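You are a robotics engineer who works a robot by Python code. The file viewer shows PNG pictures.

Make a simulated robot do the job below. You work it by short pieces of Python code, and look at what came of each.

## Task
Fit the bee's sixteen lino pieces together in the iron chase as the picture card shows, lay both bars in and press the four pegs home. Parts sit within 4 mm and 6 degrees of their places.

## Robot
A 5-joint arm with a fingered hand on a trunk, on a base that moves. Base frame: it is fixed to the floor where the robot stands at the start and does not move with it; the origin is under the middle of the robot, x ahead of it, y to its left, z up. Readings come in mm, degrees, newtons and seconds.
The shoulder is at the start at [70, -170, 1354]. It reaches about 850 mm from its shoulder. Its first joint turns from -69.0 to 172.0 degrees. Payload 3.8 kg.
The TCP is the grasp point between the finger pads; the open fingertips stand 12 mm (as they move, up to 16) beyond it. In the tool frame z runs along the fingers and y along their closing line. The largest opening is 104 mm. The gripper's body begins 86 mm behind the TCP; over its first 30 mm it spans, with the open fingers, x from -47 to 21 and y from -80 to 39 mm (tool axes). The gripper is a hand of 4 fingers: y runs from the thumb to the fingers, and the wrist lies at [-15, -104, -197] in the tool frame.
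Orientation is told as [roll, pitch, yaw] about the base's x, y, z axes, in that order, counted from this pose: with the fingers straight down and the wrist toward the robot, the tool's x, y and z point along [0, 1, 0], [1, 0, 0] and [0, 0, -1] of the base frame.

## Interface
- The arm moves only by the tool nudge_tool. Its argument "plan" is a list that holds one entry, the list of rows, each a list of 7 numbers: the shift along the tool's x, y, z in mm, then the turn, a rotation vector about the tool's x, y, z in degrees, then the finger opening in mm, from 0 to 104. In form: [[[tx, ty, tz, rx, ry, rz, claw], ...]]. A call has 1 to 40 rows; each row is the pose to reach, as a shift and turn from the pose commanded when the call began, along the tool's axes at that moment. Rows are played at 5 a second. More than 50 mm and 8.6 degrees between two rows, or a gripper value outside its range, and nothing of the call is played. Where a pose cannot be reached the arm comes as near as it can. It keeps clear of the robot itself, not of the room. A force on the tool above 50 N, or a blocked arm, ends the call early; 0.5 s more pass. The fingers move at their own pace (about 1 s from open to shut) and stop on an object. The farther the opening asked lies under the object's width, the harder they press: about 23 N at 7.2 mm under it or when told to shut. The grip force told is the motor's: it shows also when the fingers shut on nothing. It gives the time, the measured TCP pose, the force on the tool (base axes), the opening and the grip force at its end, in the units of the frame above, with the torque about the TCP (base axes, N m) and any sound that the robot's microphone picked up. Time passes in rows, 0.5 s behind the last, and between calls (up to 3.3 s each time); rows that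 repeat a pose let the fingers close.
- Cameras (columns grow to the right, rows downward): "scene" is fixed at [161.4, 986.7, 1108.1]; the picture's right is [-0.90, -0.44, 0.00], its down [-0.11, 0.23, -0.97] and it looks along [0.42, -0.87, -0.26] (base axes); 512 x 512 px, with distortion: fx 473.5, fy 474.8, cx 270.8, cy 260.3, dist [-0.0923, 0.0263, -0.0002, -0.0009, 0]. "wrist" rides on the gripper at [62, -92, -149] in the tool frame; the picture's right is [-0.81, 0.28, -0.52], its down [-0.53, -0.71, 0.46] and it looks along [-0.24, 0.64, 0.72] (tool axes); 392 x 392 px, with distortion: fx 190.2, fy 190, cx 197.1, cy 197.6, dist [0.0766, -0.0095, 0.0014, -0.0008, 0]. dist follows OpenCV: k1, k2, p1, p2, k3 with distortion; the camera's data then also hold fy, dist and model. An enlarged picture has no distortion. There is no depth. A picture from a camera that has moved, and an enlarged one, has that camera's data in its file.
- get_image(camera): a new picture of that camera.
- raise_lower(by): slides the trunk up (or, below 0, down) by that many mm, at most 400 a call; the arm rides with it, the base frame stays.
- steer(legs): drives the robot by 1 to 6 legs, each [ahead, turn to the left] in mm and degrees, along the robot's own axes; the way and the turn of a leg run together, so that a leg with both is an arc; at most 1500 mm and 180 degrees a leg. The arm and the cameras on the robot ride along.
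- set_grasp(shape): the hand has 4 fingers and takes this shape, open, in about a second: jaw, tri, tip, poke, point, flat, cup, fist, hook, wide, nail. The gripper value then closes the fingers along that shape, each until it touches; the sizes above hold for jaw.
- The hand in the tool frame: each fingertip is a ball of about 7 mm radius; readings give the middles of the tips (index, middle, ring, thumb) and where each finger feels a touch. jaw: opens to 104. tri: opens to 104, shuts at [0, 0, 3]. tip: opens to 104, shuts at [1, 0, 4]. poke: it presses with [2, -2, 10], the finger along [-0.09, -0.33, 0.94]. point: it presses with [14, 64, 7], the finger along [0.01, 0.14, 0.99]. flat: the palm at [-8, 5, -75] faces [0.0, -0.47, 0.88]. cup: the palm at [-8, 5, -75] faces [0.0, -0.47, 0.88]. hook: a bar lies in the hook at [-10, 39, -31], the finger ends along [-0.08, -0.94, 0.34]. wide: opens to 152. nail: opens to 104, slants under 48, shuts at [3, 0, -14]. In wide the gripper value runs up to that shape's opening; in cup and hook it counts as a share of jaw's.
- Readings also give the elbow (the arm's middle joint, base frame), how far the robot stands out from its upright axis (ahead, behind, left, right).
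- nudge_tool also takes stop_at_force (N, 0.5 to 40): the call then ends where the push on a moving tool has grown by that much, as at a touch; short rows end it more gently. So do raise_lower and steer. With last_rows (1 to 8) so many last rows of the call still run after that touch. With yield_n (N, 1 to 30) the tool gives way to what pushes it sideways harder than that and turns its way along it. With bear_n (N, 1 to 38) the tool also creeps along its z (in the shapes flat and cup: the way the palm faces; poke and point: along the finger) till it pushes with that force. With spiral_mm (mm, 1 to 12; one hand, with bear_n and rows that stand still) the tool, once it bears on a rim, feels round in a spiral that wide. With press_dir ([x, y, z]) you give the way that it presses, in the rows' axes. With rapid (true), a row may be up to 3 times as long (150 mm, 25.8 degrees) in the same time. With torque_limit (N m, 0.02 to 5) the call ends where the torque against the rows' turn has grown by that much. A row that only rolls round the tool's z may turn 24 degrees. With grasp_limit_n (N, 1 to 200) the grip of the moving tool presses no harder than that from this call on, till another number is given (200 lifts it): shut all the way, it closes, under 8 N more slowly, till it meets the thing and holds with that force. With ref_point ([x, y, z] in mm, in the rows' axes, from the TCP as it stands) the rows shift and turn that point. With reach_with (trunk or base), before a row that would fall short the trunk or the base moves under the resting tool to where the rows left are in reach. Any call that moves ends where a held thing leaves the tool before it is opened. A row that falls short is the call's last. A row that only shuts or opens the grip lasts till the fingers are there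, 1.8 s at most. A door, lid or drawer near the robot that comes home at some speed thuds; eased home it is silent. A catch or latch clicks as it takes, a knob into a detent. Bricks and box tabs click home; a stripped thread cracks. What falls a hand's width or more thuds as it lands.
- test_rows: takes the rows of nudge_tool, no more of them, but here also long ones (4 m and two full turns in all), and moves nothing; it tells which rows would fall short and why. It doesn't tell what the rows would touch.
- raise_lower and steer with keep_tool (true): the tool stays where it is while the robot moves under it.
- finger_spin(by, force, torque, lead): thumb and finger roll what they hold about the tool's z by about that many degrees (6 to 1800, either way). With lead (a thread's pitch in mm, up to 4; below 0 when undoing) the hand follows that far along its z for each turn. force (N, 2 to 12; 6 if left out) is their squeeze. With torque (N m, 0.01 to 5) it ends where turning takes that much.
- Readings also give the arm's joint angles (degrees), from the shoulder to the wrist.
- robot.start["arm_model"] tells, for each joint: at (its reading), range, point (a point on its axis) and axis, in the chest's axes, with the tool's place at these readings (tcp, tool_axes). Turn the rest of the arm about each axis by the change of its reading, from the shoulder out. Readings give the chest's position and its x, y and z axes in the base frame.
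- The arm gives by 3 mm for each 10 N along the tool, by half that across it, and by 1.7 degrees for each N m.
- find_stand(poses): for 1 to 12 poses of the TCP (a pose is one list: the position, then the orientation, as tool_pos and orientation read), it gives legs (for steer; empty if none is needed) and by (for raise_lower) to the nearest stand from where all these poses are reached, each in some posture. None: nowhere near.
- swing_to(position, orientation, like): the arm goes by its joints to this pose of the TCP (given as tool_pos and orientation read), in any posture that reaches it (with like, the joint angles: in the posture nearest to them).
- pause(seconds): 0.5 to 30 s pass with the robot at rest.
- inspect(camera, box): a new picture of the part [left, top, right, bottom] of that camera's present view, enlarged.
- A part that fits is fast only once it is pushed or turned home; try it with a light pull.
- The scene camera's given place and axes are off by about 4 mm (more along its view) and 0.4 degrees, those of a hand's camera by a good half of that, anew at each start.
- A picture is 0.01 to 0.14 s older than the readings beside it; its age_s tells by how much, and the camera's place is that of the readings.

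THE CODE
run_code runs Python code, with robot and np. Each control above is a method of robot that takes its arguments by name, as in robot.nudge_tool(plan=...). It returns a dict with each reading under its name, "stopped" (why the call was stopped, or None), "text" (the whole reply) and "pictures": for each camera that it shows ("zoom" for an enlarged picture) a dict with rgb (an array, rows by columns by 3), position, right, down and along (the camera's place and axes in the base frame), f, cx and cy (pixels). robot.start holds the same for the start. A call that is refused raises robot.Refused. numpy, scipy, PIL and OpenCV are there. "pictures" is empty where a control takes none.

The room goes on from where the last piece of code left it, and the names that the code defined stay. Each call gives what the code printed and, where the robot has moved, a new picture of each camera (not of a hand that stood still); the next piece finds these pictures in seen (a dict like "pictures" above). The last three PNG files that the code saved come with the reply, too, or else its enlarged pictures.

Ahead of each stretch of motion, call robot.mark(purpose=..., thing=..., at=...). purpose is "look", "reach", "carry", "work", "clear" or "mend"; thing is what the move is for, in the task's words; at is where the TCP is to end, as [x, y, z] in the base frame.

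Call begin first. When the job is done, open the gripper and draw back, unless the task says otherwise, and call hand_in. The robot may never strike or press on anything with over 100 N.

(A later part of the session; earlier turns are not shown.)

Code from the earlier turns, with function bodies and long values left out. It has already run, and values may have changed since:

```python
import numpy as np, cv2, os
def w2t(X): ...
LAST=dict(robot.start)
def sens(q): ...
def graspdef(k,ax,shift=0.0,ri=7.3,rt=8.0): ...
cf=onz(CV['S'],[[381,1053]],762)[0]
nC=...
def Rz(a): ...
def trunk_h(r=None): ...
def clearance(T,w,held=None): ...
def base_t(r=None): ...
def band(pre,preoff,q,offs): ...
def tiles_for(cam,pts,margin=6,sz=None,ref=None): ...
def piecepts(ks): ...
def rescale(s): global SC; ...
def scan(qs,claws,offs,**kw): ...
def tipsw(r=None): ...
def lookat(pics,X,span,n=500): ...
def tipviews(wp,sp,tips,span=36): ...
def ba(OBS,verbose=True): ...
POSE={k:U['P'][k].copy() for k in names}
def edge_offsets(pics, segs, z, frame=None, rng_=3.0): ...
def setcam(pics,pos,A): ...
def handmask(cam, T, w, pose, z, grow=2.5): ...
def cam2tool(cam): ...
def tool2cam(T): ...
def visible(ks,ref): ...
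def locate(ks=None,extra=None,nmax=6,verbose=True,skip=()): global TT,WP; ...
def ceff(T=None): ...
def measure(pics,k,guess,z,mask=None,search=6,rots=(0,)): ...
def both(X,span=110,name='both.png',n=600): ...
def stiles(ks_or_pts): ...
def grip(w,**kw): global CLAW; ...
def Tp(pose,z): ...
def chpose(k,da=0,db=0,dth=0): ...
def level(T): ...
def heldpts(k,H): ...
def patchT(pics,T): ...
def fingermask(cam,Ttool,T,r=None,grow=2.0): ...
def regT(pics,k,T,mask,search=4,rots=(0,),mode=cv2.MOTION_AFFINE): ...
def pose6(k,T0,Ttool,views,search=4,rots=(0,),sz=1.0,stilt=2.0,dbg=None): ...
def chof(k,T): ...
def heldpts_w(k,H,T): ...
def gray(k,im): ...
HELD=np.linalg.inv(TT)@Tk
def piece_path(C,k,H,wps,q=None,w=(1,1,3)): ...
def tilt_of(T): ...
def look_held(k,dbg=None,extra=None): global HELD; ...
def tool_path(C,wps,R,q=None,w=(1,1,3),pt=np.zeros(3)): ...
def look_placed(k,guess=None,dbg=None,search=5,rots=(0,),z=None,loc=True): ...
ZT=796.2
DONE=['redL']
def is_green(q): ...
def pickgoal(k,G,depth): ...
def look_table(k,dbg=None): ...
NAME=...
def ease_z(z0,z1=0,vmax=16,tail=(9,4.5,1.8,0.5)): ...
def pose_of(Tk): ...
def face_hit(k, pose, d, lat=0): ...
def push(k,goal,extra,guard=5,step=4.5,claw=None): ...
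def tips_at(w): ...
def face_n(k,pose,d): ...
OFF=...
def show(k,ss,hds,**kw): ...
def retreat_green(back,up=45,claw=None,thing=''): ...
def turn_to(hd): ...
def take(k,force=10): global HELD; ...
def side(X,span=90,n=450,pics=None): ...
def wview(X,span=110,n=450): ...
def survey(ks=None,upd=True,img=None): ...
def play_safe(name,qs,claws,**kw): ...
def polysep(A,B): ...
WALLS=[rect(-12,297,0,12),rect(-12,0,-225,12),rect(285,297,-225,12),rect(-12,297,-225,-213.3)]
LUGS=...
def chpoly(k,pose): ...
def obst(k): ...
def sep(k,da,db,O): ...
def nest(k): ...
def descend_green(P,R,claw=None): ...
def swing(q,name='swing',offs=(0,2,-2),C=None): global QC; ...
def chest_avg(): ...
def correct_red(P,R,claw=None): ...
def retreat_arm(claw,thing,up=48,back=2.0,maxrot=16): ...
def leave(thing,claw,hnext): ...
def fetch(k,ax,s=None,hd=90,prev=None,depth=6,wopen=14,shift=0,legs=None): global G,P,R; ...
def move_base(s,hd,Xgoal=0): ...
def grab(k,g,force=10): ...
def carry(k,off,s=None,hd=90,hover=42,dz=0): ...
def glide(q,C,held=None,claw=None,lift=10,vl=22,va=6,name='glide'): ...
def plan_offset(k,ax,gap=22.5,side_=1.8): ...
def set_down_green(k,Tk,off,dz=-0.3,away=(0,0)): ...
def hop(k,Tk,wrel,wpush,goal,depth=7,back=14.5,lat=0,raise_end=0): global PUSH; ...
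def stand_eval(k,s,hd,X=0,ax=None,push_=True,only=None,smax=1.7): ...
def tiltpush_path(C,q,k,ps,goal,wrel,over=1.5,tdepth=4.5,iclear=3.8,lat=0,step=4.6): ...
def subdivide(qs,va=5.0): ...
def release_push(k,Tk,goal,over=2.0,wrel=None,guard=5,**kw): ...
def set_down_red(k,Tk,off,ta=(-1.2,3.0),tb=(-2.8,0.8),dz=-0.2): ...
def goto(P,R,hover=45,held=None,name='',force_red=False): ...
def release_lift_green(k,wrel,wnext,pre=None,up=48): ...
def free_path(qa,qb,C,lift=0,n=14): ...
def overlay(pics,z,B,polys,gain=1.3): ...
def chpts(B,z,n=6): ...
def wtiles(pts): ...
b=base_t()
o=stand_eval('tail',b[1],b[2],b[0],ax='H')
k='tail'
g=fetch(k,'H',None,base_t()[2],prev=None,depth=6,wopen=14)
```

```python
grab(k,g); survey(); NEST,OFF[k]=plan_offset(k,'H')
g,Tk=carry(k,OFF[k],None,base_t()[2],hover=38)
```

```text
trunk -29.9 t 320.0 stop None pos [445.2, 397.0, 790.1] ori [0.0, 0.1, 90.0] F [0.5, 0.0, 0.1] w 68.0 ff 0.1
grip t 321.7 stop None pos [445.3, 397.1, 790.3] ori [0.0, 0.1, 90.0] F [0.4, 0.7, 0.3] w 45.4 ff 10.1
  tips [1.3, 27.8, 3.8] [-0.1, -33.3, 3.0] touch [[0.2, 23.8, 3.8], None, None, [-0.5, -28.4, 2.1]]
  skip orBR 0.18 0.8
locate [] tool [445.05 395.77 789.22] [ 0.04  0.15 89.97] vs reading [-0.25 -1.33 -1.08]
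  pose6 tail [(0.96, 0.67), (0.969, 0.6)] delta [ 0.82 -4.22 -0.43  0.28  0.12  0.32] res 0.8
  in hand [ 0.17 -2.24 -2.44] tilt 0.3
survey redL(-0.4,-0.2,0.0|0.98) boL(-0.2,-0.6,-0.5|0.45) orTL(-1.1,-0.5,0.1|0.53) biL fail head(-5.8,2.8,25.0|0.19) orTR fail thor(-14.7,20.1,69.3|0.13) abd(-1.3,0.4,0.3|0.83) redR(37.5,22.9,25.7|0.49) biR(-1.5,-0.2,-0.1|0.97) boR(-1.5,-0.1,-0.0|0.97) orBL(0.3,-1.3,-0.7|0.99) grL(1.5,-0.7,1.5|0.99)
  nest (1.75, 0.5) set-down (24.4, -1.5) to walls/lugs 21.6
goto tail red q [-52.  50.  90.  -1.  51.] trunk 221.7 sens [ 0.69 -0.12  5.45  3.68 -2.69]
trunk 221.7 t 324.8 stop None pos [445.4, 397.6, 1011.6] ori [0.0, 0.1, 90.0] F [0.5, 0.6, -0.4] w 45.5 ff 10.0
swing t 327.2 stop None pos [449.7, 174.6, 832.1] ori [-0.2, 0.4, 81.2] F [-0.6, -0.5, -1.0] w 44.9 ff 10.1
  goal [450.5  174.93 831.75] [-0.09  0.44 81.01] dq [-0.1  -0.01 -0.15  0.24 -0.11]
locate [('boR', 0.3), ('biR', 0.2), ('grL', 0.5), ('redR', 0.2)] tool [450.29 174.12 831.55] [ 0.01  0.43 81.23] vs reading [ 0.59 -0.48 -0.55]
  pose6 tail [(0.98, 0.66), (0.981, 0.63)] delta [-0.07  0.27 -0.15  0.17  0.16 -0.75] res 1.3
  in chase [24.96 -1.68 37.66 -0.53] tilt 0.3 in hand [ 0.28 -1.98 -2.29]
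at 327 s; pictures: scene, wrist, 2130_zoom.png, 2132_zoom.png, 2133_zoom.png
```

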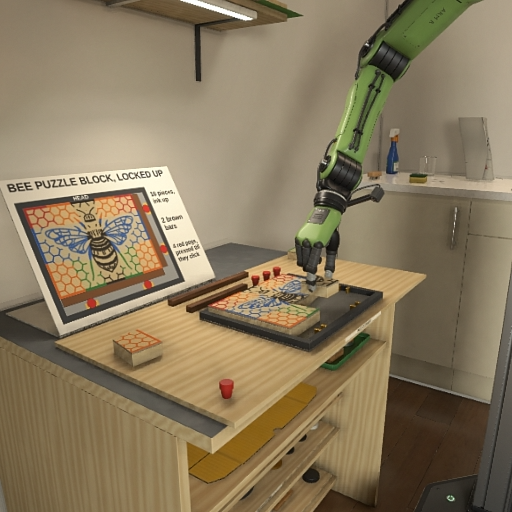

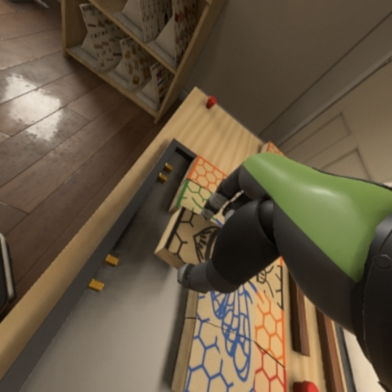

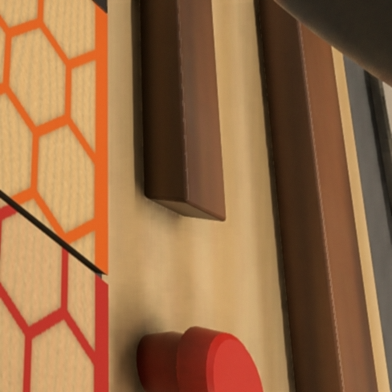

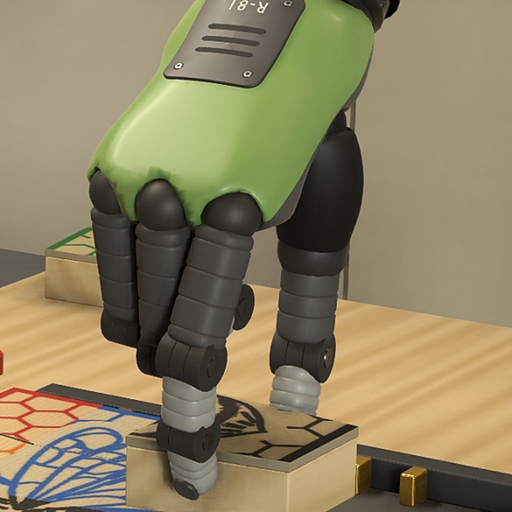

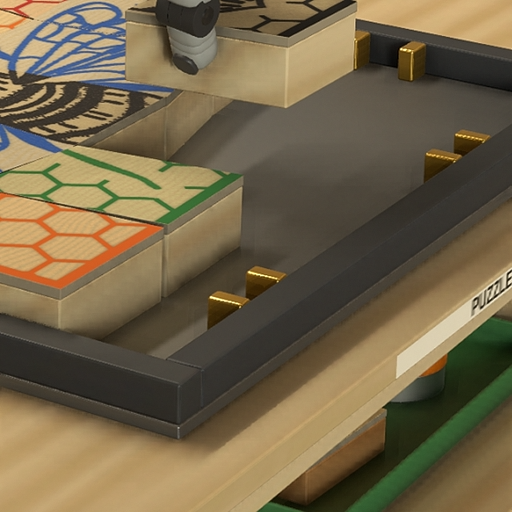

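```python
for kk in DONE: print(kk,np.round(chof(kk,Tp(POSE[kk],ZT)),1))
```

```text
redL [-0.4 -0.2  0.   0. ]
boL [-0.5 -0.7  0.  -0. ]
orTL [-0.9 -0.2  0.   0. ]
biL [-0.9 -0.   0.   0. ]
head [-1.6 -0.2  0.  -0.1]
orTR [-1.8 -0.4  0.  -0.1]
thor [-0.9  0.1  0.  -0.3]
abd [-1.2  0.3  0.  -0.2]
redR [-0.8 -0.5  0.   0.1]
biR [-1.5 -0.2  0.  -0.3]
boR [-1.5 -0.1  0.  -0. ]
orBL [ 0.4 -1.2  0.  -0.7]
grL [ 1.5 -0.7  0.   1.5]
at 327 s; pictures: none, as the robot has not moved
```

```python
Tk=set_down_red(k,Tk,OFF[k]); goal=chpose(k,NEST[0]-0.8,NEST[1]+0.3); Tk=release_push(k,Tk,goal,over=2.2); survey(img='top.png')
```

```text
clearance 2.1
trunk -37.9 t 330.1 stop None pos [451.7, 174.3, 794.1] ori [-0.1, 0.2, 81.1] F [-0.3, -0.1, -1.1] w 45.2 ff 9.7
locate [('boR', 0.6), ('biR', 0.2), ('grL', 0.2), ('orTR', 0.6)] tool [450.63 173.99 794.19] [-0.12  0.31 81.15] vs reading [-1.07 -0.31  0.09]
  pose6 tail [(0.976, 0.67), (0.982, 0.63)] delta [ 0.32  0.01  0.33 -0.63 -0.02  0.72] res 0.9
  in chase [24.98 -1.02  0.62  0.11] tilt 0.4 in hand [-0.03 -1.92 -2.62]
  angles [[-12.8, 6.5, -11.1], [-13.0, 5.1, -8.9]] err 0.04
release+push t 334.2 stop None pos [449.2, 200.7, 801.8] ori [4.2, -13.0, 89.7] F [-0.8, 0.2, -0.3] w 57.6 ff 0.1
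  dq [-0.24  0.34  0.5  -0.43  0.17]
  tips [-0.1, 35.1, 4.1] [0.6, -37.2, 3.1] [None, None, None, [-2.4, -29.9, 3.7]]
locate [('biR', 0.8), ('head', 0.8)] tool [448.44 199.82 801.59] [  4.31 -12.98  89.77] vs reading [-0.76 -0.88 -0.21]
  pose6 tail [(0.888, 0.62), (0.988, 0.58)] delta [-1.15  1.74  0.15  0.02  0.02  0.14] res 0.0
  placed tail [-0.59 -0.6   0.15  0.14] tilt 0.0
survey redL(-0.4,-0.2,-0.1|0.99) boL(-0.5,-0.7,-0.0|0.99) orTL(-0.9,-0.0,-0.0|0.99) biL(-0.8,0.1,0.0|0.99) head(-1.4,-0.1,-0.3|0.92) orTR(-1.8,-0.4,-0.1|0.98) thor(-0.9,0.1,-0.3|0.99) abd(-1.2,0.3,-0.2|0.99) redR(-0.7,-0.5,0.3|0.79) biR(-1.4,-0.1,-0.3|0.95) boR fail orBL(0.4,-1.2,-0.6|0.99) grL(0.2,-1.0,0.1|0.99) tail(-0.2,-0.4,0.1|0.99)
at 334 s; pictures: scene, wrist, top.png
```

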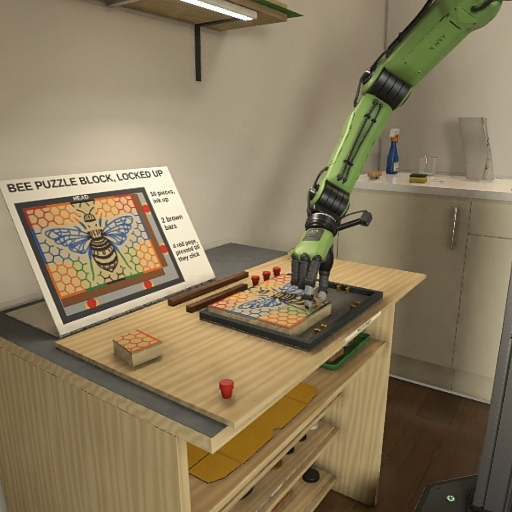

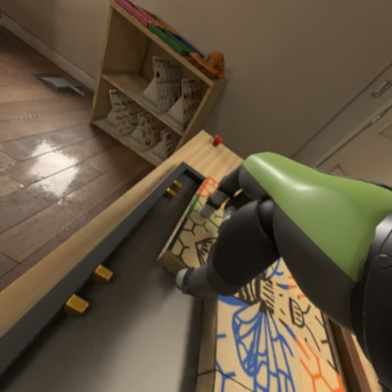

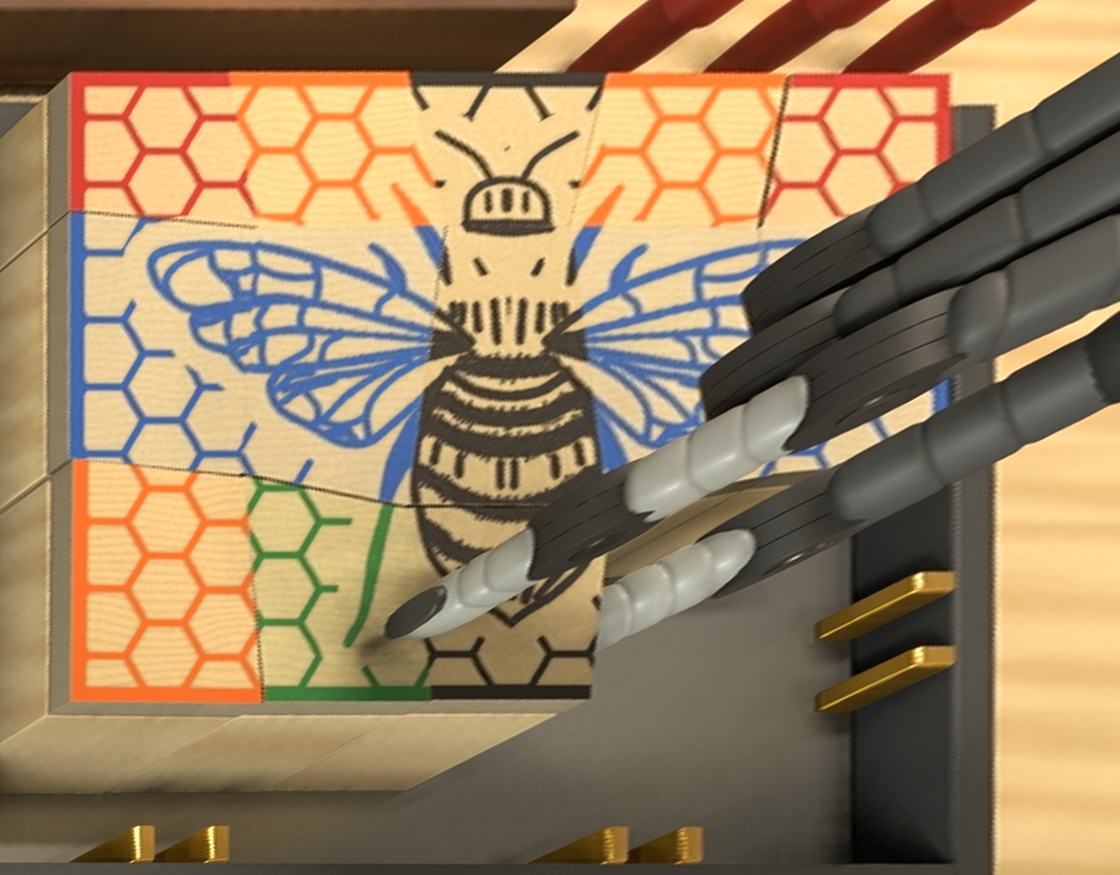

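```python
k='grR';NEST,OFF[k]=plan_offset(k,'H');b=base_t();print(b,trunk_h())
for s in (52,0,-50,-100,100,150):
    for hd in (91.9,85,80,75,70,65,60,55,50,45,40):
        row=[]
        for only in ('pick','place'):
            try: o=stand_eval(k,s,hd,b[0],ax='H',only=only,smax=2.0)
            except Exception as e: o=None
            if o: 
                q,h=o[only];row.append('%s h%.0f %s q%s'%(only,h,'g' if is_green(q) else 'r',q.round())+(' ang%s'%np.abs(o['ang'][:,:3]).max(0).round() if 'ang' in o else ''))
        if row: print(s,hd,' | '.join(row))
```

```text
nest (-0.5, 0.25) set-down (22.1, 0.2) to walls/lugs 23.3
[-17.16  51.19  91.93] 1387.0
52 85 place h1385 r q[-53.  49.  92.  -3.  49.] ang[14.  6. 11.]
52 80 place h1347 r q[-55.  57. 101.  -8.  53.] ang[14.  7. 13.]
52 75 place h1310 r q[-56.  65. 109. -13.  58.] ang[14.  9. 15.]
52 70 place h1274 r q[-56.  75. 116. -17.  63.] ang[14. 11. 16.]
52 65 place h1239 r q[-56.  85. 121. -20.  70.] ang[14. 14. 17.]
52 60 place h1203 r q[-54.  96. 126. -21.  77.] ang[14. 15. 16.]
52 55 place h1164 r q[-51. 108. 129. -21.  85.] ang[16. 12. 16.]
52 50 pick h1375 r q[ 24.  36.  28. -76. 116.] | place h1120 r q[-46. 120. 132. -19.  93.] ang[21. 21. 29.]
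52 45 pick h1318 g q[ 21.  36.  50. -92. 113.]
0 91.9 place h1404 r q[-49.  46.  86.  -3.  52.] ang[14.  7. 12.]
0 85 place h1344 r q[-53.  57. 101. -12.  58.] ang[14.  9. 15.]
0 80 place h1304 r q[-54.  67. 109. -16.  63.] ang[14. 11. 17.]
0 75 place h1266 r q[-55.  77. 116. -20.  70.] ang[13. 13. 19.]
0 70 place h1229 r q[-54.  88. 121. -23.  77.] ang[13. 15. 19.]
0 65 place h1191 r q[-53. 100. 126. -24.  84.] ang[14. 11. 20.]
0 60 place h1152 r q[-50. 112. 129. -24.  93.] ang[17. 15. 18.]
0 55 pick h1383 r q[ 27.  36.  22. -74. 119.] | place h1106 r q[-45. 124. 131. -21. 102.] ang[24. 26. 32.]
0 50 pick h1337 g q[ 22.  35.  44. -90. 118.]
-50 91.9 place h1359 r q[-50.  55.  96. -11.  61.] ang[14.  9. 16.]
-50 85 place h1300 r q[-53.  68. 108. -19.  69.] ang[13. 12. 19.]
-50 80 place h1260 r q[-54.  79. 115. -22.  76.] ang[13. 15. 21.]
-50 75 place h1222 r q[-53.  91. 120. -24.  84.] ang[13. 16. 21.]
-50 70 place h1185 r q[-52. 103. 124. -25.  92.] ang[15. 10. 17.]
-50 65 place h1146 r q[-49. 115. 127. -24. 100.] ang[19. 19. 21.]
-50 60 pick h1384 r q[ 30.  36.  15. -72. 122.] | place h1100 r q[-44. 127. 129. -21. 109.] ang[27. 31. 35.]
-50 55 pick h1351 g q[ 25.  35.  37. -87. 121.]
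-100 91.9 place h1311 r q[-51.  67. 103. -18.  73.] ang[13. 13. 21.]
-100 85 place h1255 r q[-53.  82. 113. -23.  83.] ang[13. 16. 22.]
-100 80 place h1217 r q[-53.  94. 117. -25.  90.] ang[13. 17. 22.]
-100 75 place h1181 r q[-52. 106. 121. -25.  98.] ang[15.  9. 12.]
-100 70 place h1143 r q[-49. 118. 124. -24. 107.] ang[21. 23. 26.]
-100 65 place h1098 r q[-45. 129. 126. -21. 115.] ang[13. 12. 29.]
-100 60 pick h1357 g q[ 28.  35.  29. -85. 124.]
100 85 place h1415 r q[-52.  43.  84.   6.  44.] ang[14.  5.  8.]
100 80 place h1379 r q[-55.  50.  93.  -0.  47.] ang[14.  6. 10.]
100 75 place h1345 r q[-57.  57. 102.  -5.  50.] ang[14.  7. 11.]
100 70 place h1312 r q[-58.  66. 109. -10.  54.] ang[14.  8. 12.]
100 65 place h1279 r q[-58.  75. 115. -13.  59.] ang[14. 10. 13.]
100 60 place h1246 r q[-57.  84. 120. -16.  64.] ang[14. 12. 14.]
100 55 place h1212 r q[-55.  95. 125. -18.  71.] ang[14. 13. 14.]
100 50 pick h1385 r q[ 27.  39.  15. -64. 113.] | place h1175 r q[-52. 106. 129. -18.  78.] ang[16. 12. 16.]
100 45 pick h1357 g q[ 22.  37.  35. -78. 112.] | place h1131 r q[-48. 117. 132. -17.  86.] ang[20. 18. 30.]
150 85 place h1437 r q[-52.  39.  74.  15.  39.] ang[14.  4.  6.]
150 80 place h1405 r q[-56.  45.  85.   9.  41.] ang[14.  4.  7.]
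150 75 place h1374 r q[-58.  52.  94.   3.  44.] ang[14.  5.  8.]
150 55 place h1255 r q[-59.  84. 118. -11.  59.] ang[14.  9. 11.]
150 50 place h1223 r q[-57.  93. 123. -13.  65.] ang[14. 10. 11.]
150 45 pick h1371 r q[ 26.  39.  20. -66. 109.] | place h1188 r q[-54. 103. 127. -14.  72.] ang[16. 10. 16.]
150 40 pick h1333 g q[ 22.  38.  40. -81. 107.] | place h1147 r q[-50. 114. 130. -13.  79.] ang[20. 15. 31.]
at 334 s; pictures: none, as the robot has not moved
```

```python
for hd in (46,47,48,49):
    o=stand_eval('grR',b[1],hd,b[0],ax='H',only='pick',smax=2.5)
    if o: q,h=o['pick'];print(hd,h,q.round(),is_green(q),sens(q))
OFF['orBR']=(20,-1)
for hd in (92,88,85,82,80,75):
    row=[]
    for only in ('pick','place'):
        o=stand_eval('orBR',b[1],hd,b[0],ax='H',only=only,smax=2.0)
        if o: 
            q,h=o[only];row.append('%s h%.0f %s q%s sens%s'%(only,h,'g' if is_green(q) else 'r',q.round(),sens(q))+(' ang%s'%np.abs(o['ang'][:,:3]).max(0).round() if 'ang' in o else ''))
    print(hd,' | '.join(row))
print(LAST['text'])
```

```text
46 1332.1289855665477 [ 21.  36.  46. -89. 114.] True [  1.63  -0.27 -13.16  -1.54   0.55]
47 1345.412990635642 [ 22.  36.  42. -85. 115.] True [  1.48  -0.37 -11.56  -1.68   0.65]
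48 1356.7517433248984 [ 22.  36.  37. -82. 115.] True [  1.35  -0.47 -10.06  -1.88   0.8 ]
49 1366.2947822101685 [ 23.  36.  33. -79. 116.] True [ 1.24 -0.56 -8.61 -2.15  0.98]
92 pick h1120 r q[-57. 114.  70.  13. 124.] sens[ 0.92 -0.63 -1.43  3.43 -2.32]
88 pick h1092 r q[-56. 121.  71.  14. 127.] sens[ 1.03 -0.6  -2.1   4.31 -2.98] | place h1424 r q[-53.  42.  79.  10.  42.] sens[ 0.47 -0.23  4.53  5.2  -3.67] ang[13.  4.  7.]
85 place h1404 r q[-54.  45.  85.   7.  44.] sens[ 0.51 -0.13  4.19  4.36 -3.1 ] ang[13.  5.  8.]
82 place h1384 r q[-56.  50.  91.   3.  45.] sens[ 0.54 -0.04  3.83  3.58 -2.57] ang[13.  5.  8.]
80 place h1371 r q[-57.  52.  94.   1.  46.] sens[ 0.56  0.02  3.59  3.1  -2.24] ang[13.  5.  9.]
75 place h1340 r q[-58.  60. 102.  -3.  50.] sens[ 0.6   0.15  3.01  2.02 -1.51] ang[13.  6. 10.]
t: 334.2
tool_pos: [449.2, 200.7, 801.8]
orientation: [4.2, -13.0, 89.7]
wrist_force: [-0.8, 0.2, -0.3]
torque: [-0.04, -0.01, 0.0]
gripper_width: 57.6
finger_force: 0.1
shape: tip
fingertips: [[-0.1, 35.1, 4.1], [-8.5, -3.4, -48.2], [-24.7, -6.5, -54.9], [0.6, -37.2, 3.1]]
touch: [-, -, -, [-2.4, -29.9, 3.7]]
joint angles: [-48.1, 47.6, 0.0, 78.6, 0.0, 22.7, 45.3]
elbow: [397.0, -74.6, 1209.5]
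joints allow a turn about the tool's z of: [0.0, 0.0]
trunk travel left (down, up): [-839.0, 101.0]
robot x, y, heading: [-7.5, 50.4, 83.3]
stands out: [272.0, 272.0, 309.0, 540.0]
chest position: [-9.2, 53.2, 1385.7]
chest axes: [[0.1183, 0.993, 0.0], [-0.993, 0.1183, 0.0003], [0.0003, -0.0001, 1.0]]
at 334 s; pictures: none, as the robot has not moved
```

```python
k='grR'
g=fetch(k,'H',None,47.5,prev='tail',depth=6,wopen=14)
```

```text
retreat rot [ 0.  2.  5.  8. 10. 11.] low [783. 791. 805. 818. 827. 830.]
  band centre -0.6749999999999998
retreat t 336.4 stop None pos [446.5, 199.1, 847.0] ori [11.3, -8.2, 93.9] F [-0.3, 0.4, 1.5] w 60.3 ff 0.2
  dq [ 0.43 -0.8  -0.32  0.18 -0.21]
steer t 339.0 stop None pos [420.8, -152.5, 846.6] ori [11.1, -7.9, 50.5] F [0.1, 0.1, 0.2] w 60.3 ff 0.1
  base [-16.69  50.76  48.37]
goto grR green q [ 22.  36.  36. -81. 115.] trunk -26.6 sens [ 1.31 -0.5  -9.57 -1.94  0.84]
swing t 342.9 stop None pos [638.4, -185.9, 851.4] ori [-0.2, -3.1, -96.8] F [0.5, -0.1, -0.6] w 60.3 ff 0.1
  goal [ 637.4  -187.42  851.93] [ -0.36  -3.07 -96.66] dq [-0.15  0.03  0.25 -0.05  0.23]
trunk -26.6 t 343.9 stop None pos [637.0, -187.0, 825.7] ori [-0.2, -3.1, -96.8] F [-0.7, 0.6, 0.6] w 60.3 ff 0.1
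locate [('grR', 0.2)] tool [ 638.08 -188.77  824.73] [ -0.22  -3.17 -96.76] vs reading [ 1.08 -1.77 -0.97]
  to go [ -0.68   1.36 -34.44] yaw 0.1
at 344 s; pictures: scene, wrist, 2192_zoom.png, 2193_zoom.png, 2194_zoom.png
```

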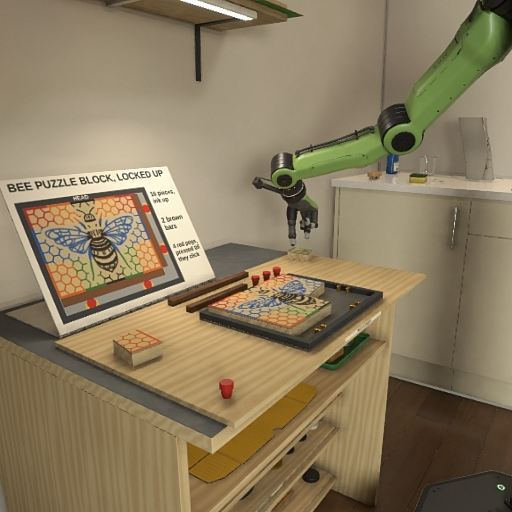

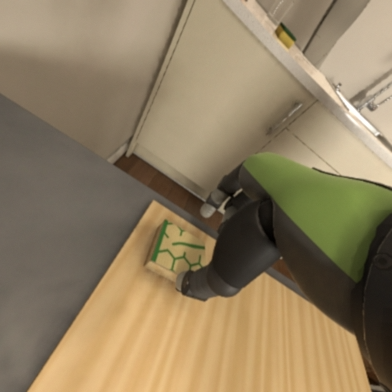

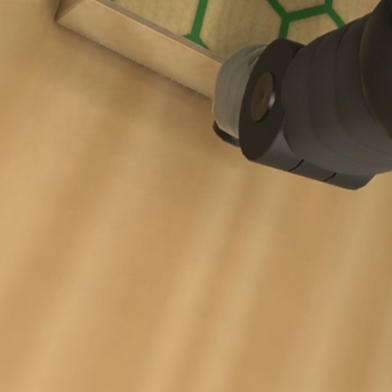

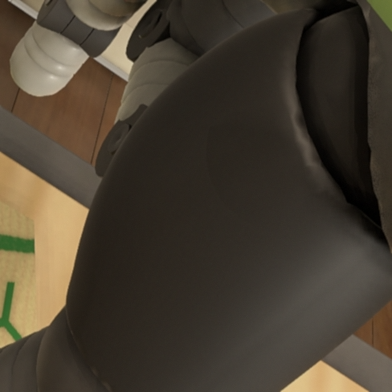

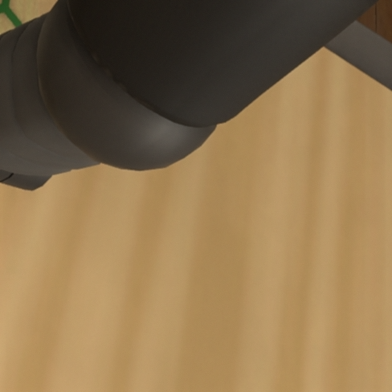

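```python
grab(k,g)
b=base_t()
for hd in (86,87,88,89):
    o=stand_eval('grR',b[1],hd,b[0],ax='H',only='place',smax=2.0)
    o2=stand_eval('orBR',b[1],hd,b[0],ax='H',smax=2.0)
    print(hd,o and o['place'][1],o2 and (o2['pick'][1],o2['place'][1]))
```

```text
end tilt [ -0.03  -0.16 -96.65]
down t 345.6 stop None pos [636.3, -185.9, 789.6] ori [-0.2, 0.0, -96.7] F [0.0, 0.3, 0.1] w 60.3 ff 0.0
  dq [ 0.35 -0.06 -0.78  0.28 -0.14]
grip t 347.3 stop None pos [636.3, -186.2, 789.4] ori [-0.2, 0.0, -96.7] F [0.2, -0.1, 0.7] w 41.6 ff 9.8
  tips [0.2, 26.6, 4.3] [0.1, -30.6, 2.0] touch [[-0.1, 23.0, 3.9], None, None, [-0.3, -23.7, 2.6]]
locate [] tool [ 636.75 -187.    789.19] [ -0.21  -0.04 -96.75] vs reading [ 0.45 -0.8  -0.21]
  pose6 grR [(0.997, 0.66), (0.861, 0.61)] delta [ 0.27  1.41  0.44 -0.14  0.31 -1.02] res 0.3
  in hand [ 0.79 -1.65 -3.34] tilt 0.3
86 1392.2680300896677 None
87 1400.2578253116421 (np.float64(1084.1143778676737), np.float64(1417.1052818458213))
88 1408.334417248537 (np.float64(1091.82925814083), np.float64(1423.8754163815715))
89 1416.4964310055786 (np.float64(1099.2328490003447), np.float64(1430.6985485580335))
at 347 s; pictures: scene, wrist, 2203_zoom.png, 2205_zoom.png, 2206_zoom.png
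```

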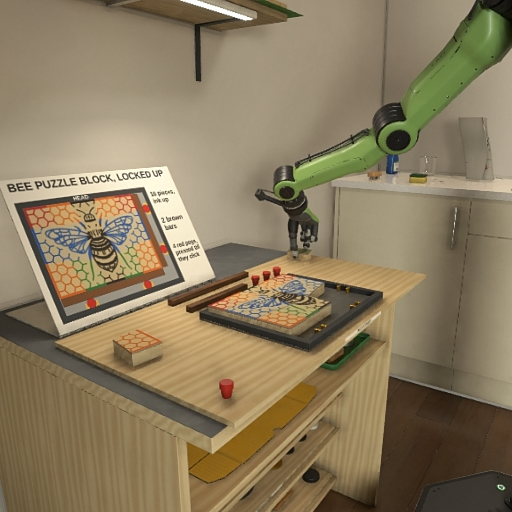

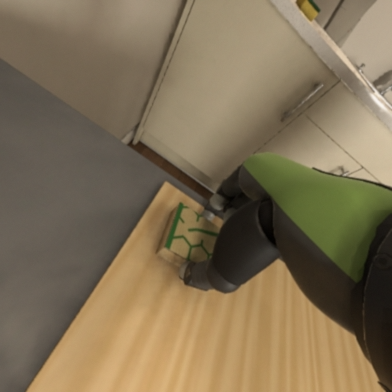

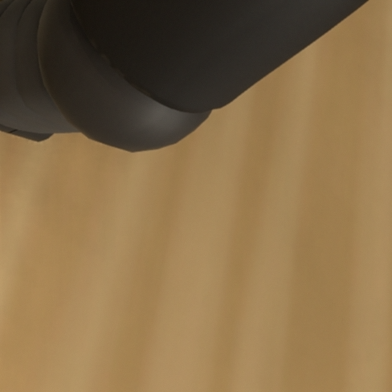

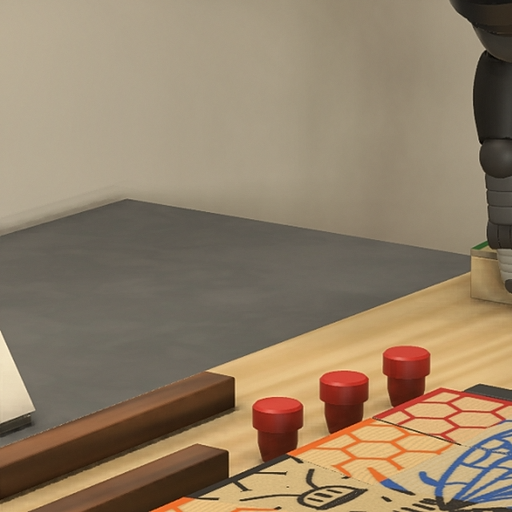

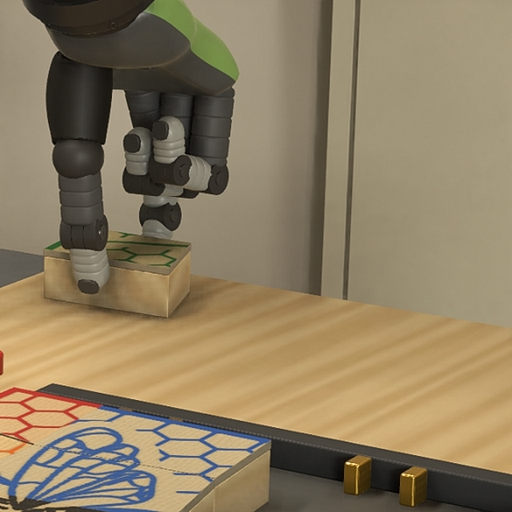

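```python
bx=np.array(LAST['robot_x_y_heading'] if 'robot_x_y_heading' in LAST else [v for kk,v in LAST.items() if 'heading' in kk][0]);print(bx)
hp=heldpts(k,HELD)
for a in range(0,45,5):
    Rb=np.eye(4);Rb[:3,:3]=Rz(a);Rb[:2,3]=bx[:2]-Rz(a)[:2,:2]@bx[:2];Rb[2,3]=95
    T=Rb@TT;cam=T[:3,:3]@[62,-92,-149]+T[:3,3]
    print(a,T[:3,3].round(),np.round(clearance(T,42,hp)),'cam',cam.round(),round((cam-cf)@nC))
print(cf,nC)
```

```text
[-11.5  53.3  39.5]
0 [ 637. -187.  884.] [864. 110.] cam [ 710. -103. 1033.] 171
5 [ 655. -130.  884.] [864.  99.] cam [ 721.  -39. 1033.] 169
10 [669. -71. 884.] [864.  93.] cam [ 726.   25. 1033.] 172
15 [677. -11. 884.] [864.  92.] cam [ 726.   89. 1033.] 179
20 [680.  49. 884.] [864.  96.] cam [ 720.  153. 1033.] 192
25 [678. 109. 884.] [864. 104.] cam [ 708.  217. 1033.] 209
30 [670. 169. 884.] [864. 117.] cam [ 691.  279. 1033.] 231
35 [657. 228. 884.] [864. 134.] cam [ 669.  339. 1033.] 257
40 [640. 286. 884.] [864. 157.] cam [ 641.  397. 1033.] 287
[826.54 463.14 762.  ] [-0.86  0.12  0.5 ]
at 347 s; pictures: none, as the robot has not moved
```

```python
NEST,OFF[k]=plan_offset(k,'H',side_=2.2)
g,Tk=carry(k,OFF[k],None,89,hover=38)
```

```text
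nest (-0.5, 0.25) set-down (22.1, 0.2) to walls/lugs 23.3
trunk 94.5 t 348.9 stop None pos [636.5, -185.2, 883.2] ori [-0.3, -0.1, -96.7] F [0.0, 0.4, -0.3] w 41.3 ff 9.6
steer t 351.4 stop None pos [639.7, 284.7, 884.7] ori [-0.3, -0.1, -56.2] F [-0.4, 0.5, -0.3] w 41.3 ff 9.7
  base [-16.88  50.02  88.46]
goto grR red q [-51.  45.  86.   1.  48.] trunk -11.7 sens [ 0.66 -0.19  5.85  4.67 -3.39]
rows 25 lowest [862.0, 858.0, 852.0, 847.0, 843.0, 840.0, 837.0, 834.0, 833.0, 831.0, 829.0, 828.0, 827.0, 827.0, 827.0, 827.0, 827.0, 827.0, 827.0, 827.0, 827.0, 826.0, 825.0, 824.0, 823.0] card 146.0 tilt 2.0 elbow X,z max 394.0 1281.0
  scan [0 0 0 0 0 0 0 0 0]
glide t 356.8 stop None pos [449.3, 123.5, 843.1] ori [0.2, 0.2, 76.8] F [0.0, -0.2, -0.7] w 40.7 ff 10.0
  dq [-0.37  0.45 -0.43  0.97  0.15]
  skip tail 0.86 0.88
locate [('boR', 0.3), ('redR', 0.4), ('grL', 0.3)] tool [448.96 124.6  842.58] [ 0.29  0.06 76.81] vs reading [-0.34  1.1  -0.52]
  pose6 grR [(0.998, 0.66), (0.955, 0.65)] delta [-0.23 -0.42  0.    0.07 -0.37  1.19] res 0.8
  in chase [23.75  2.63 49.73  1.61] tilt 0.3 in hand [ 0.91 -2.11 -3.34]
at 357 s; pictures: scene, wrist, 2230_zoom.png, 2232_zoom.png, 2233_zoom.png
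```

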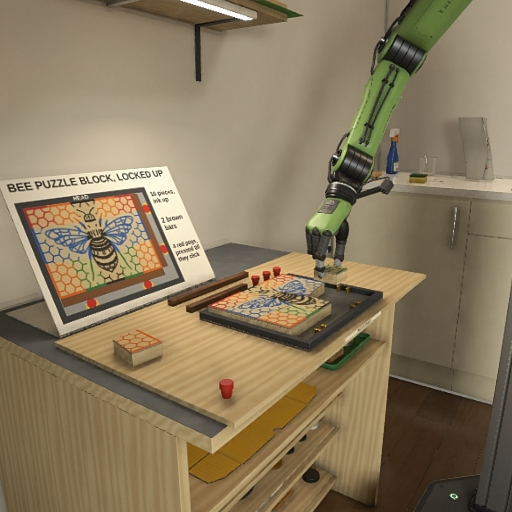

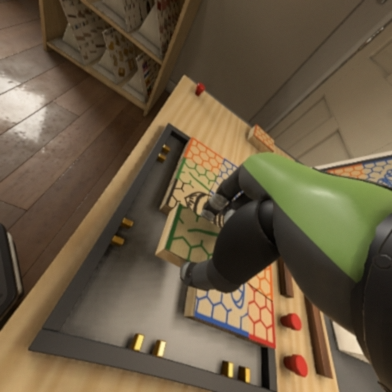

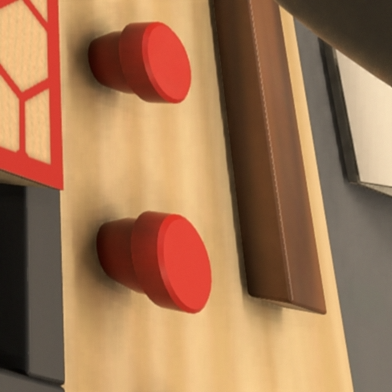

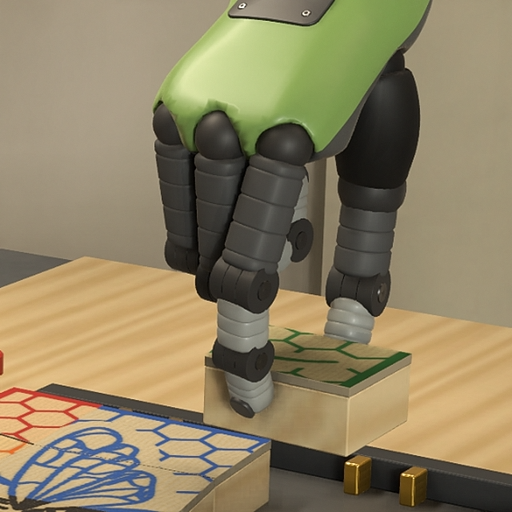

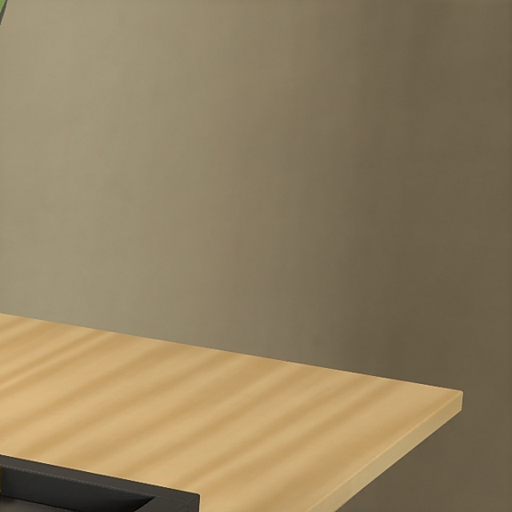

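```python
Tk=set_down_red(k,Tk,OFF[k])
goal=chpose(k,NEST[0],NEST[1]-0.3); print(goal)
```

```text
trim t 357.6 stop None pos [445.8, 126.4, 839.5] ori [0.0, 0.4, 75.3] F [-0.5, 0.1, -0.1] w 40.7 ff 9.9
  dq [ 0.04  0.09  0.15 -0.3  -0.16]
  skip tail 0.87 0.88
locate [('boR', 0.5), ('redR', 0.4), ('grL', 0.5)] tool [447.13 126.37 839.74] [ 0.06  0.53 75.28] vs reading [ 1.33 -0.03  0.24]
  pose6 grR [(0.998, 0.66), (0.961, 0.67)] delta [-0.03 -0.02  0.04  0.11  0.09  0.08] res 0.6
  in chase [22.23  0.47 46.95  0.17] tilt 0.3 in hand [ 0.93 -2.13 -3.38]
  clearance 2.1
trunk -47.1 t 361.1 stop None pos [448.6, 126.6, 794.4] ori [-0.1, 0.4, 75.3] F [-0.7, -0.7, -0.7] w 41.1 ff 10.0
locate [('tail', 0.3), ('redR', 0.5), ('grL', 0.4)] tool [447.88 126.52 793.33] [ 0.06  0.41 75.32] vs reading [-0.72 -0.08 -1.07]
  pose6 grR [(0.998, 0.66), (0.974, 0.69)] delta [ 0.36  0.12  0.15 -0.33 -0.25 -1.04] res 0.3
  in chase [21.81  1.53  0.68 -0.83] tilt 0.7 in hand [ 0.61 -1.93 -3.54]
[448.64 147.13 -98.72]
at 361 s; pictures: scene, wrist, 2265_zoom.png, 2266_zoom.png, 2267_zoom.png
```

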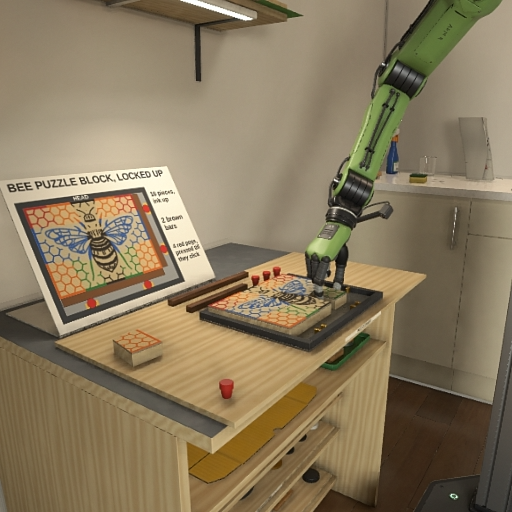

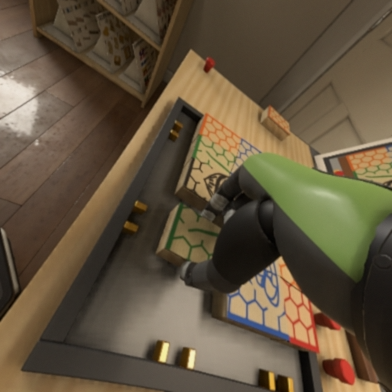

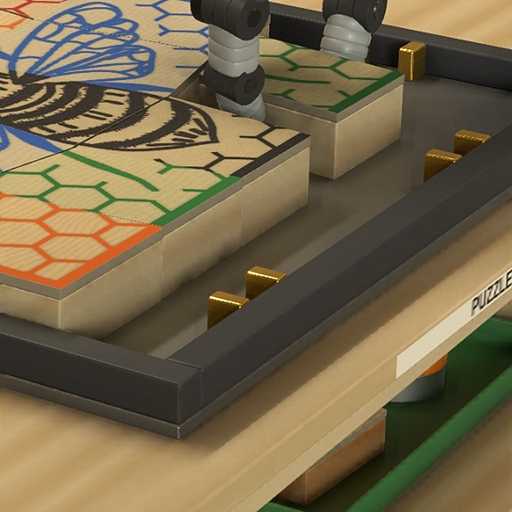

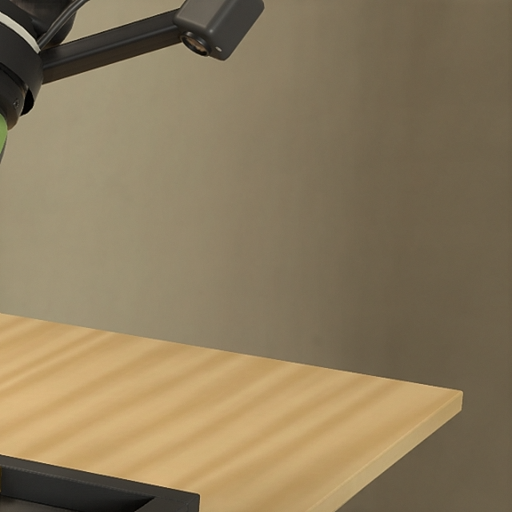

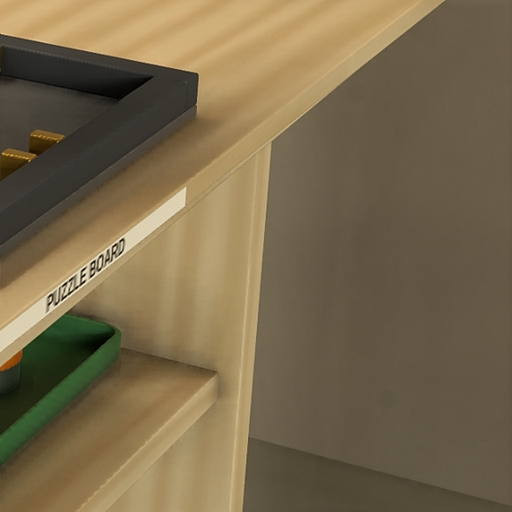

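```python
goal=chpose(k,NEST[0],NEST[1]+0.3)
Tk=release_push(k,Tk,goal,over=2.2); survey(img='top.png')
```

```text
angles [[-13.8, 6.1, -10.8], [-13.9, 5.2, -9.4]] err 0.04
release+push t 365.1 stop None pos [448.6, 150.3, 803.0] ori [4.2, -14.1, 84.5] F [-0.1, 0.2, 0.7] w 52.8 ff 0.1
  dq [-0.26  0.41  0.4  -0.19  0.3 ]
  tips [0.0, 33.4, 4.3] [0.7, -35.8, 3.3] [None, None, None, [-1.0, -28.3, 5.3]]
  skip orTR 0.91 0.62
locate [('boR', 0.9), ('tail', 0.5), ('redR', 0.7)] tool [448.51 151.12 802.32] [  4.22 -14.06  84.47] vs reading [-0.09  0.82 -0.68]
  pose6 grR [(0.993, 0.69), (0.976, 0.64)] delta [-0.27  0.76 -0.1  -0.06  0.06 -0.23] res 0.4
  placed grR [-1.21  0.17 -0.1  -0.23] tilt 0.1
survey redL(-0.4,-0.2,-0.1|0.99) boL(-0.5,-0.7,-0.0|0.99) orTL(-0.9,-0.0,-0.0|0.99) biL(-0.8,0.1,0.0|0.98) head(-1.4,-0.1,-0.3|0.92) orTR(-1.8,-0.4,-0.1|0.98) thor(-0.9,0.1,-0.3|0.99) abd(-1.2,0.3,-0.3|0.99) redR(-0.8,-0.5,0.1|0.98) biR(-1.5,-0.1,-0.3|0.98) boR(-1.5,-0.1,-0.0|0.97) orBL(0.2,-1.2,-0.5|0.99) grL(-0.3,-0.9,-0.3|0.99) tail(-0.8,-0.5,-0.2|0.99) grR(-1.2,0.0,-0.2|0.98)
at 365 s; pictures: scene, wrist, top.png
```

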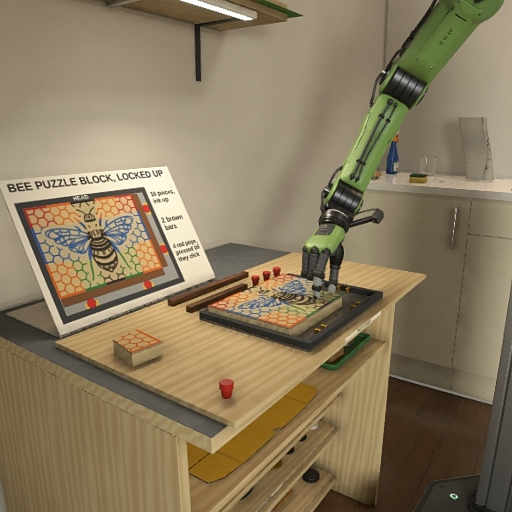

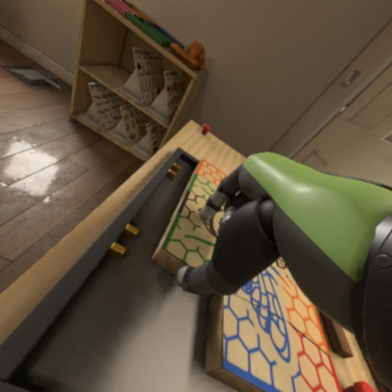

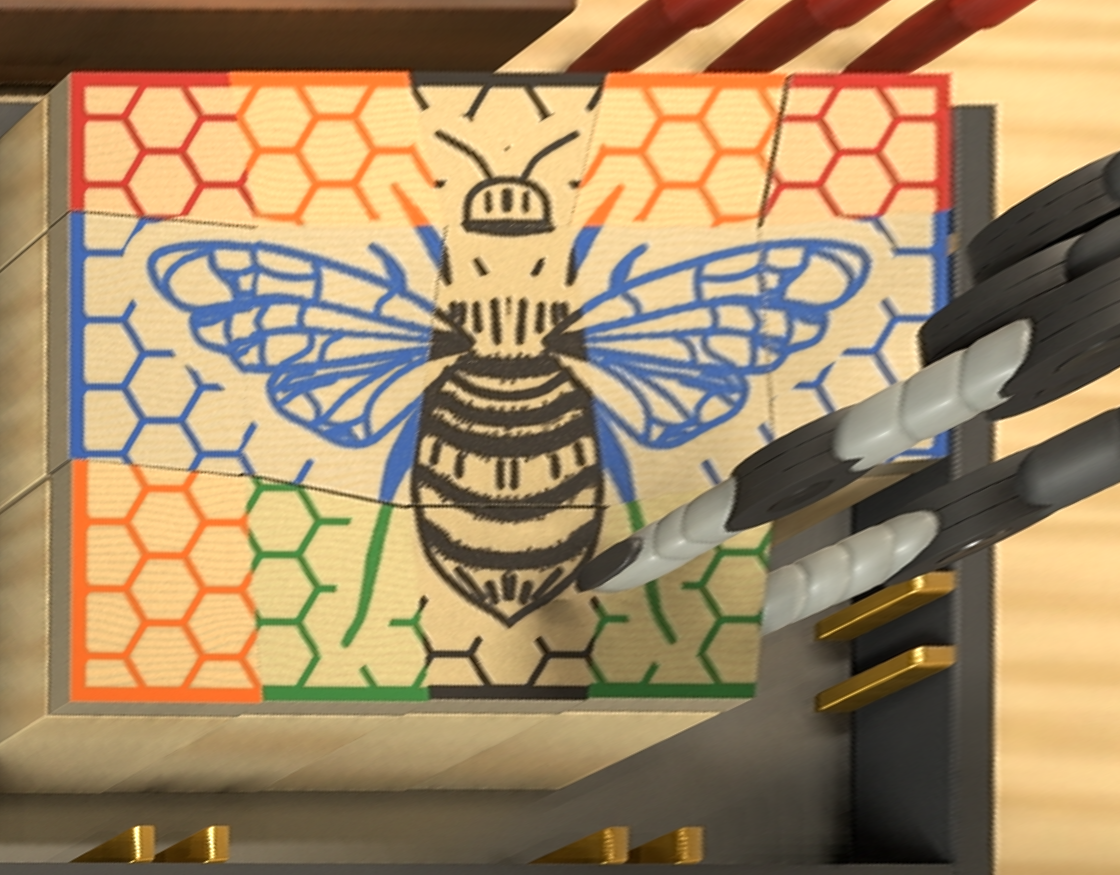

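```python
for L in LUGS: print(np.round(L,1).tolist())
for L in WALLS: print(np.round(L,1).tolist())
k='orBR';print(chpoly(k,chpose(k,0,0)).round(1),chpoly('grR',POSE['grR']).round(1))
for gap in (19.5,20,20.5,21): print(gap,plan_offset(k,'H',gap=gap))
```

```text
[[42.3, -202.2], [48.3, -202.2], [48.3, -213.3], [42.3, -213.3]]
[[64.3, -202.2], [70.3, -202.2], [70.3, -213.3], [64.3, -213.3]]
[[182.3, -202.2], [188.3, -202.2], [188.3, -213.3], [182.3, -213.3]]
[[204.3, -202.2], [210.3, -202.2], [210.3, -213.3], [204.3, -213.3]]
[[274.0, -26.7], [285.0, -26.7], [285.0, -32.7], [274.0, -32.7]]
[[274.0, -48.7], [285.0, -48.7], [285.0, -54.7], [274.0, -54.7]]
[[274.0, -126.7], [285.0, -126.7], [285.0, -132.7], [274.0, -132.7]]
[[274.0, -148.7], [285.0, -148.7], [285.0, -154.7], [274.0, -154.7]]
[[-12.0, 12.0], [297.0, 12.0], [297.0, 0.0], [-12.0, 0.0]]
[[-12.0, 12.0], [0.0, 12.0], [0.0, -225.0], [-12.0, -225.0]]
[[285.0, 12.0], [297.0, 12.0], [297.0, -225.0], [285.0, -225.0]]
[[-12.0, -213.3], [297.0, -213.3], [297.0, -225.0], [-12.0, -225.0]]
[[ 203.4 -115.6]
 [ 252.3 -110.7]
 [ 252.3 -179.1]
 [ 197.3 -179.1]] [[ 154.2 -124.1]
 [ 202.  -115.7]
 [ 195.6 -179.2]
 [ 148.1 -179. ]]
  nest (-1.3, 0.25) set-down (18.3, 0.2) to walls/lugs 3.4
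19.5 ((-1.3, np.float64(0.25)), (np.float64(18.291098341725807), np.float64(0.25)))
  nest (-1.3, 0.25) set-down (18.8, 0.2) to walls/lugs 2.9
20 ((-1.3, np.float64(0.25)), (np.float64(18.79343419664185), np.float64(0.25)))
  nest (-1.3, 0.25) set-down (19.3, 0.2) to walls/lugs 2.4
20.5 ((-1.3, np.float64(0.25)), (np.float64(19.2957700515579), np.float64(0.25)))
  nest (-1.3, 0.25) set-down (19.8, 0.2) to walls/lugs 1.9
21 ((-1.3, np.float64(0.25)), (np.float64(19.798105906473946), np.float64(0.25)))
at 365 s; pictures: none, as the robot has not moved
```

```python
k='orBR';NEST,OFF[k]=plan_offset(k,'H',gap=20.3,side_=2.0)
g=fetch(k,'H',None,base_t()[2],prev='grR',depth=4.4,wopen=14,shift=-1.5)
```

```text
nest (-1.3, 0.25) set-down (19.1, 0.2) to walls/lugs 2.6
  retreat rot [0. 2. 4. 7. 9. 9.] low [783. 791. 804. 818. 827. 829.]
retreat t 366.7 stop None pos [445.8, 151.0, 848.3] ori [10.3, -10.0, 88.6] F [-0.1, 0.2, 0.2] w 64.6 ff 0.0
  dq [ 0.37 -0.47 -0.24 -0.02 -0.21]
goto orBR red q [-56. 120.  70.  14. 127.] trunk -280.7 sens [ 1.03 -0.62 -2.01  4.24 -2.92]
swing t 369.6 stop None pos [645.3, 471.5, 1102.4] ori [0.2, 0.2, 71.9] F [-1.4, 0.3, -0.4] w 64.6 ff 0.1
  goal [ 645.5   471.47 1102.55] [ 0.   -0.   71.92] dq [-0.02 -0.03 -0.38  0.49  0.12]
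trunk -280.7 t 373.1 stop None pos [646.9, 471.1, 822.9] ori [0.1, 0.1, 71.9] F [0.0, 0.7, -0.6] w 64.6 ff 0.1
locate [('orBR', 0.3)] tool [646.56 471.94 821.33] [ 0.05  0.07 71.95] vs reading [-0.34  0.84 -1.57]
  to go [ -1.06  -0.47 -29.44] yaw -0.0
at 373 s; pictures: scene, wrist, 2312_zoom.png, 2313_zoom.png, 2314_zoom.png
```

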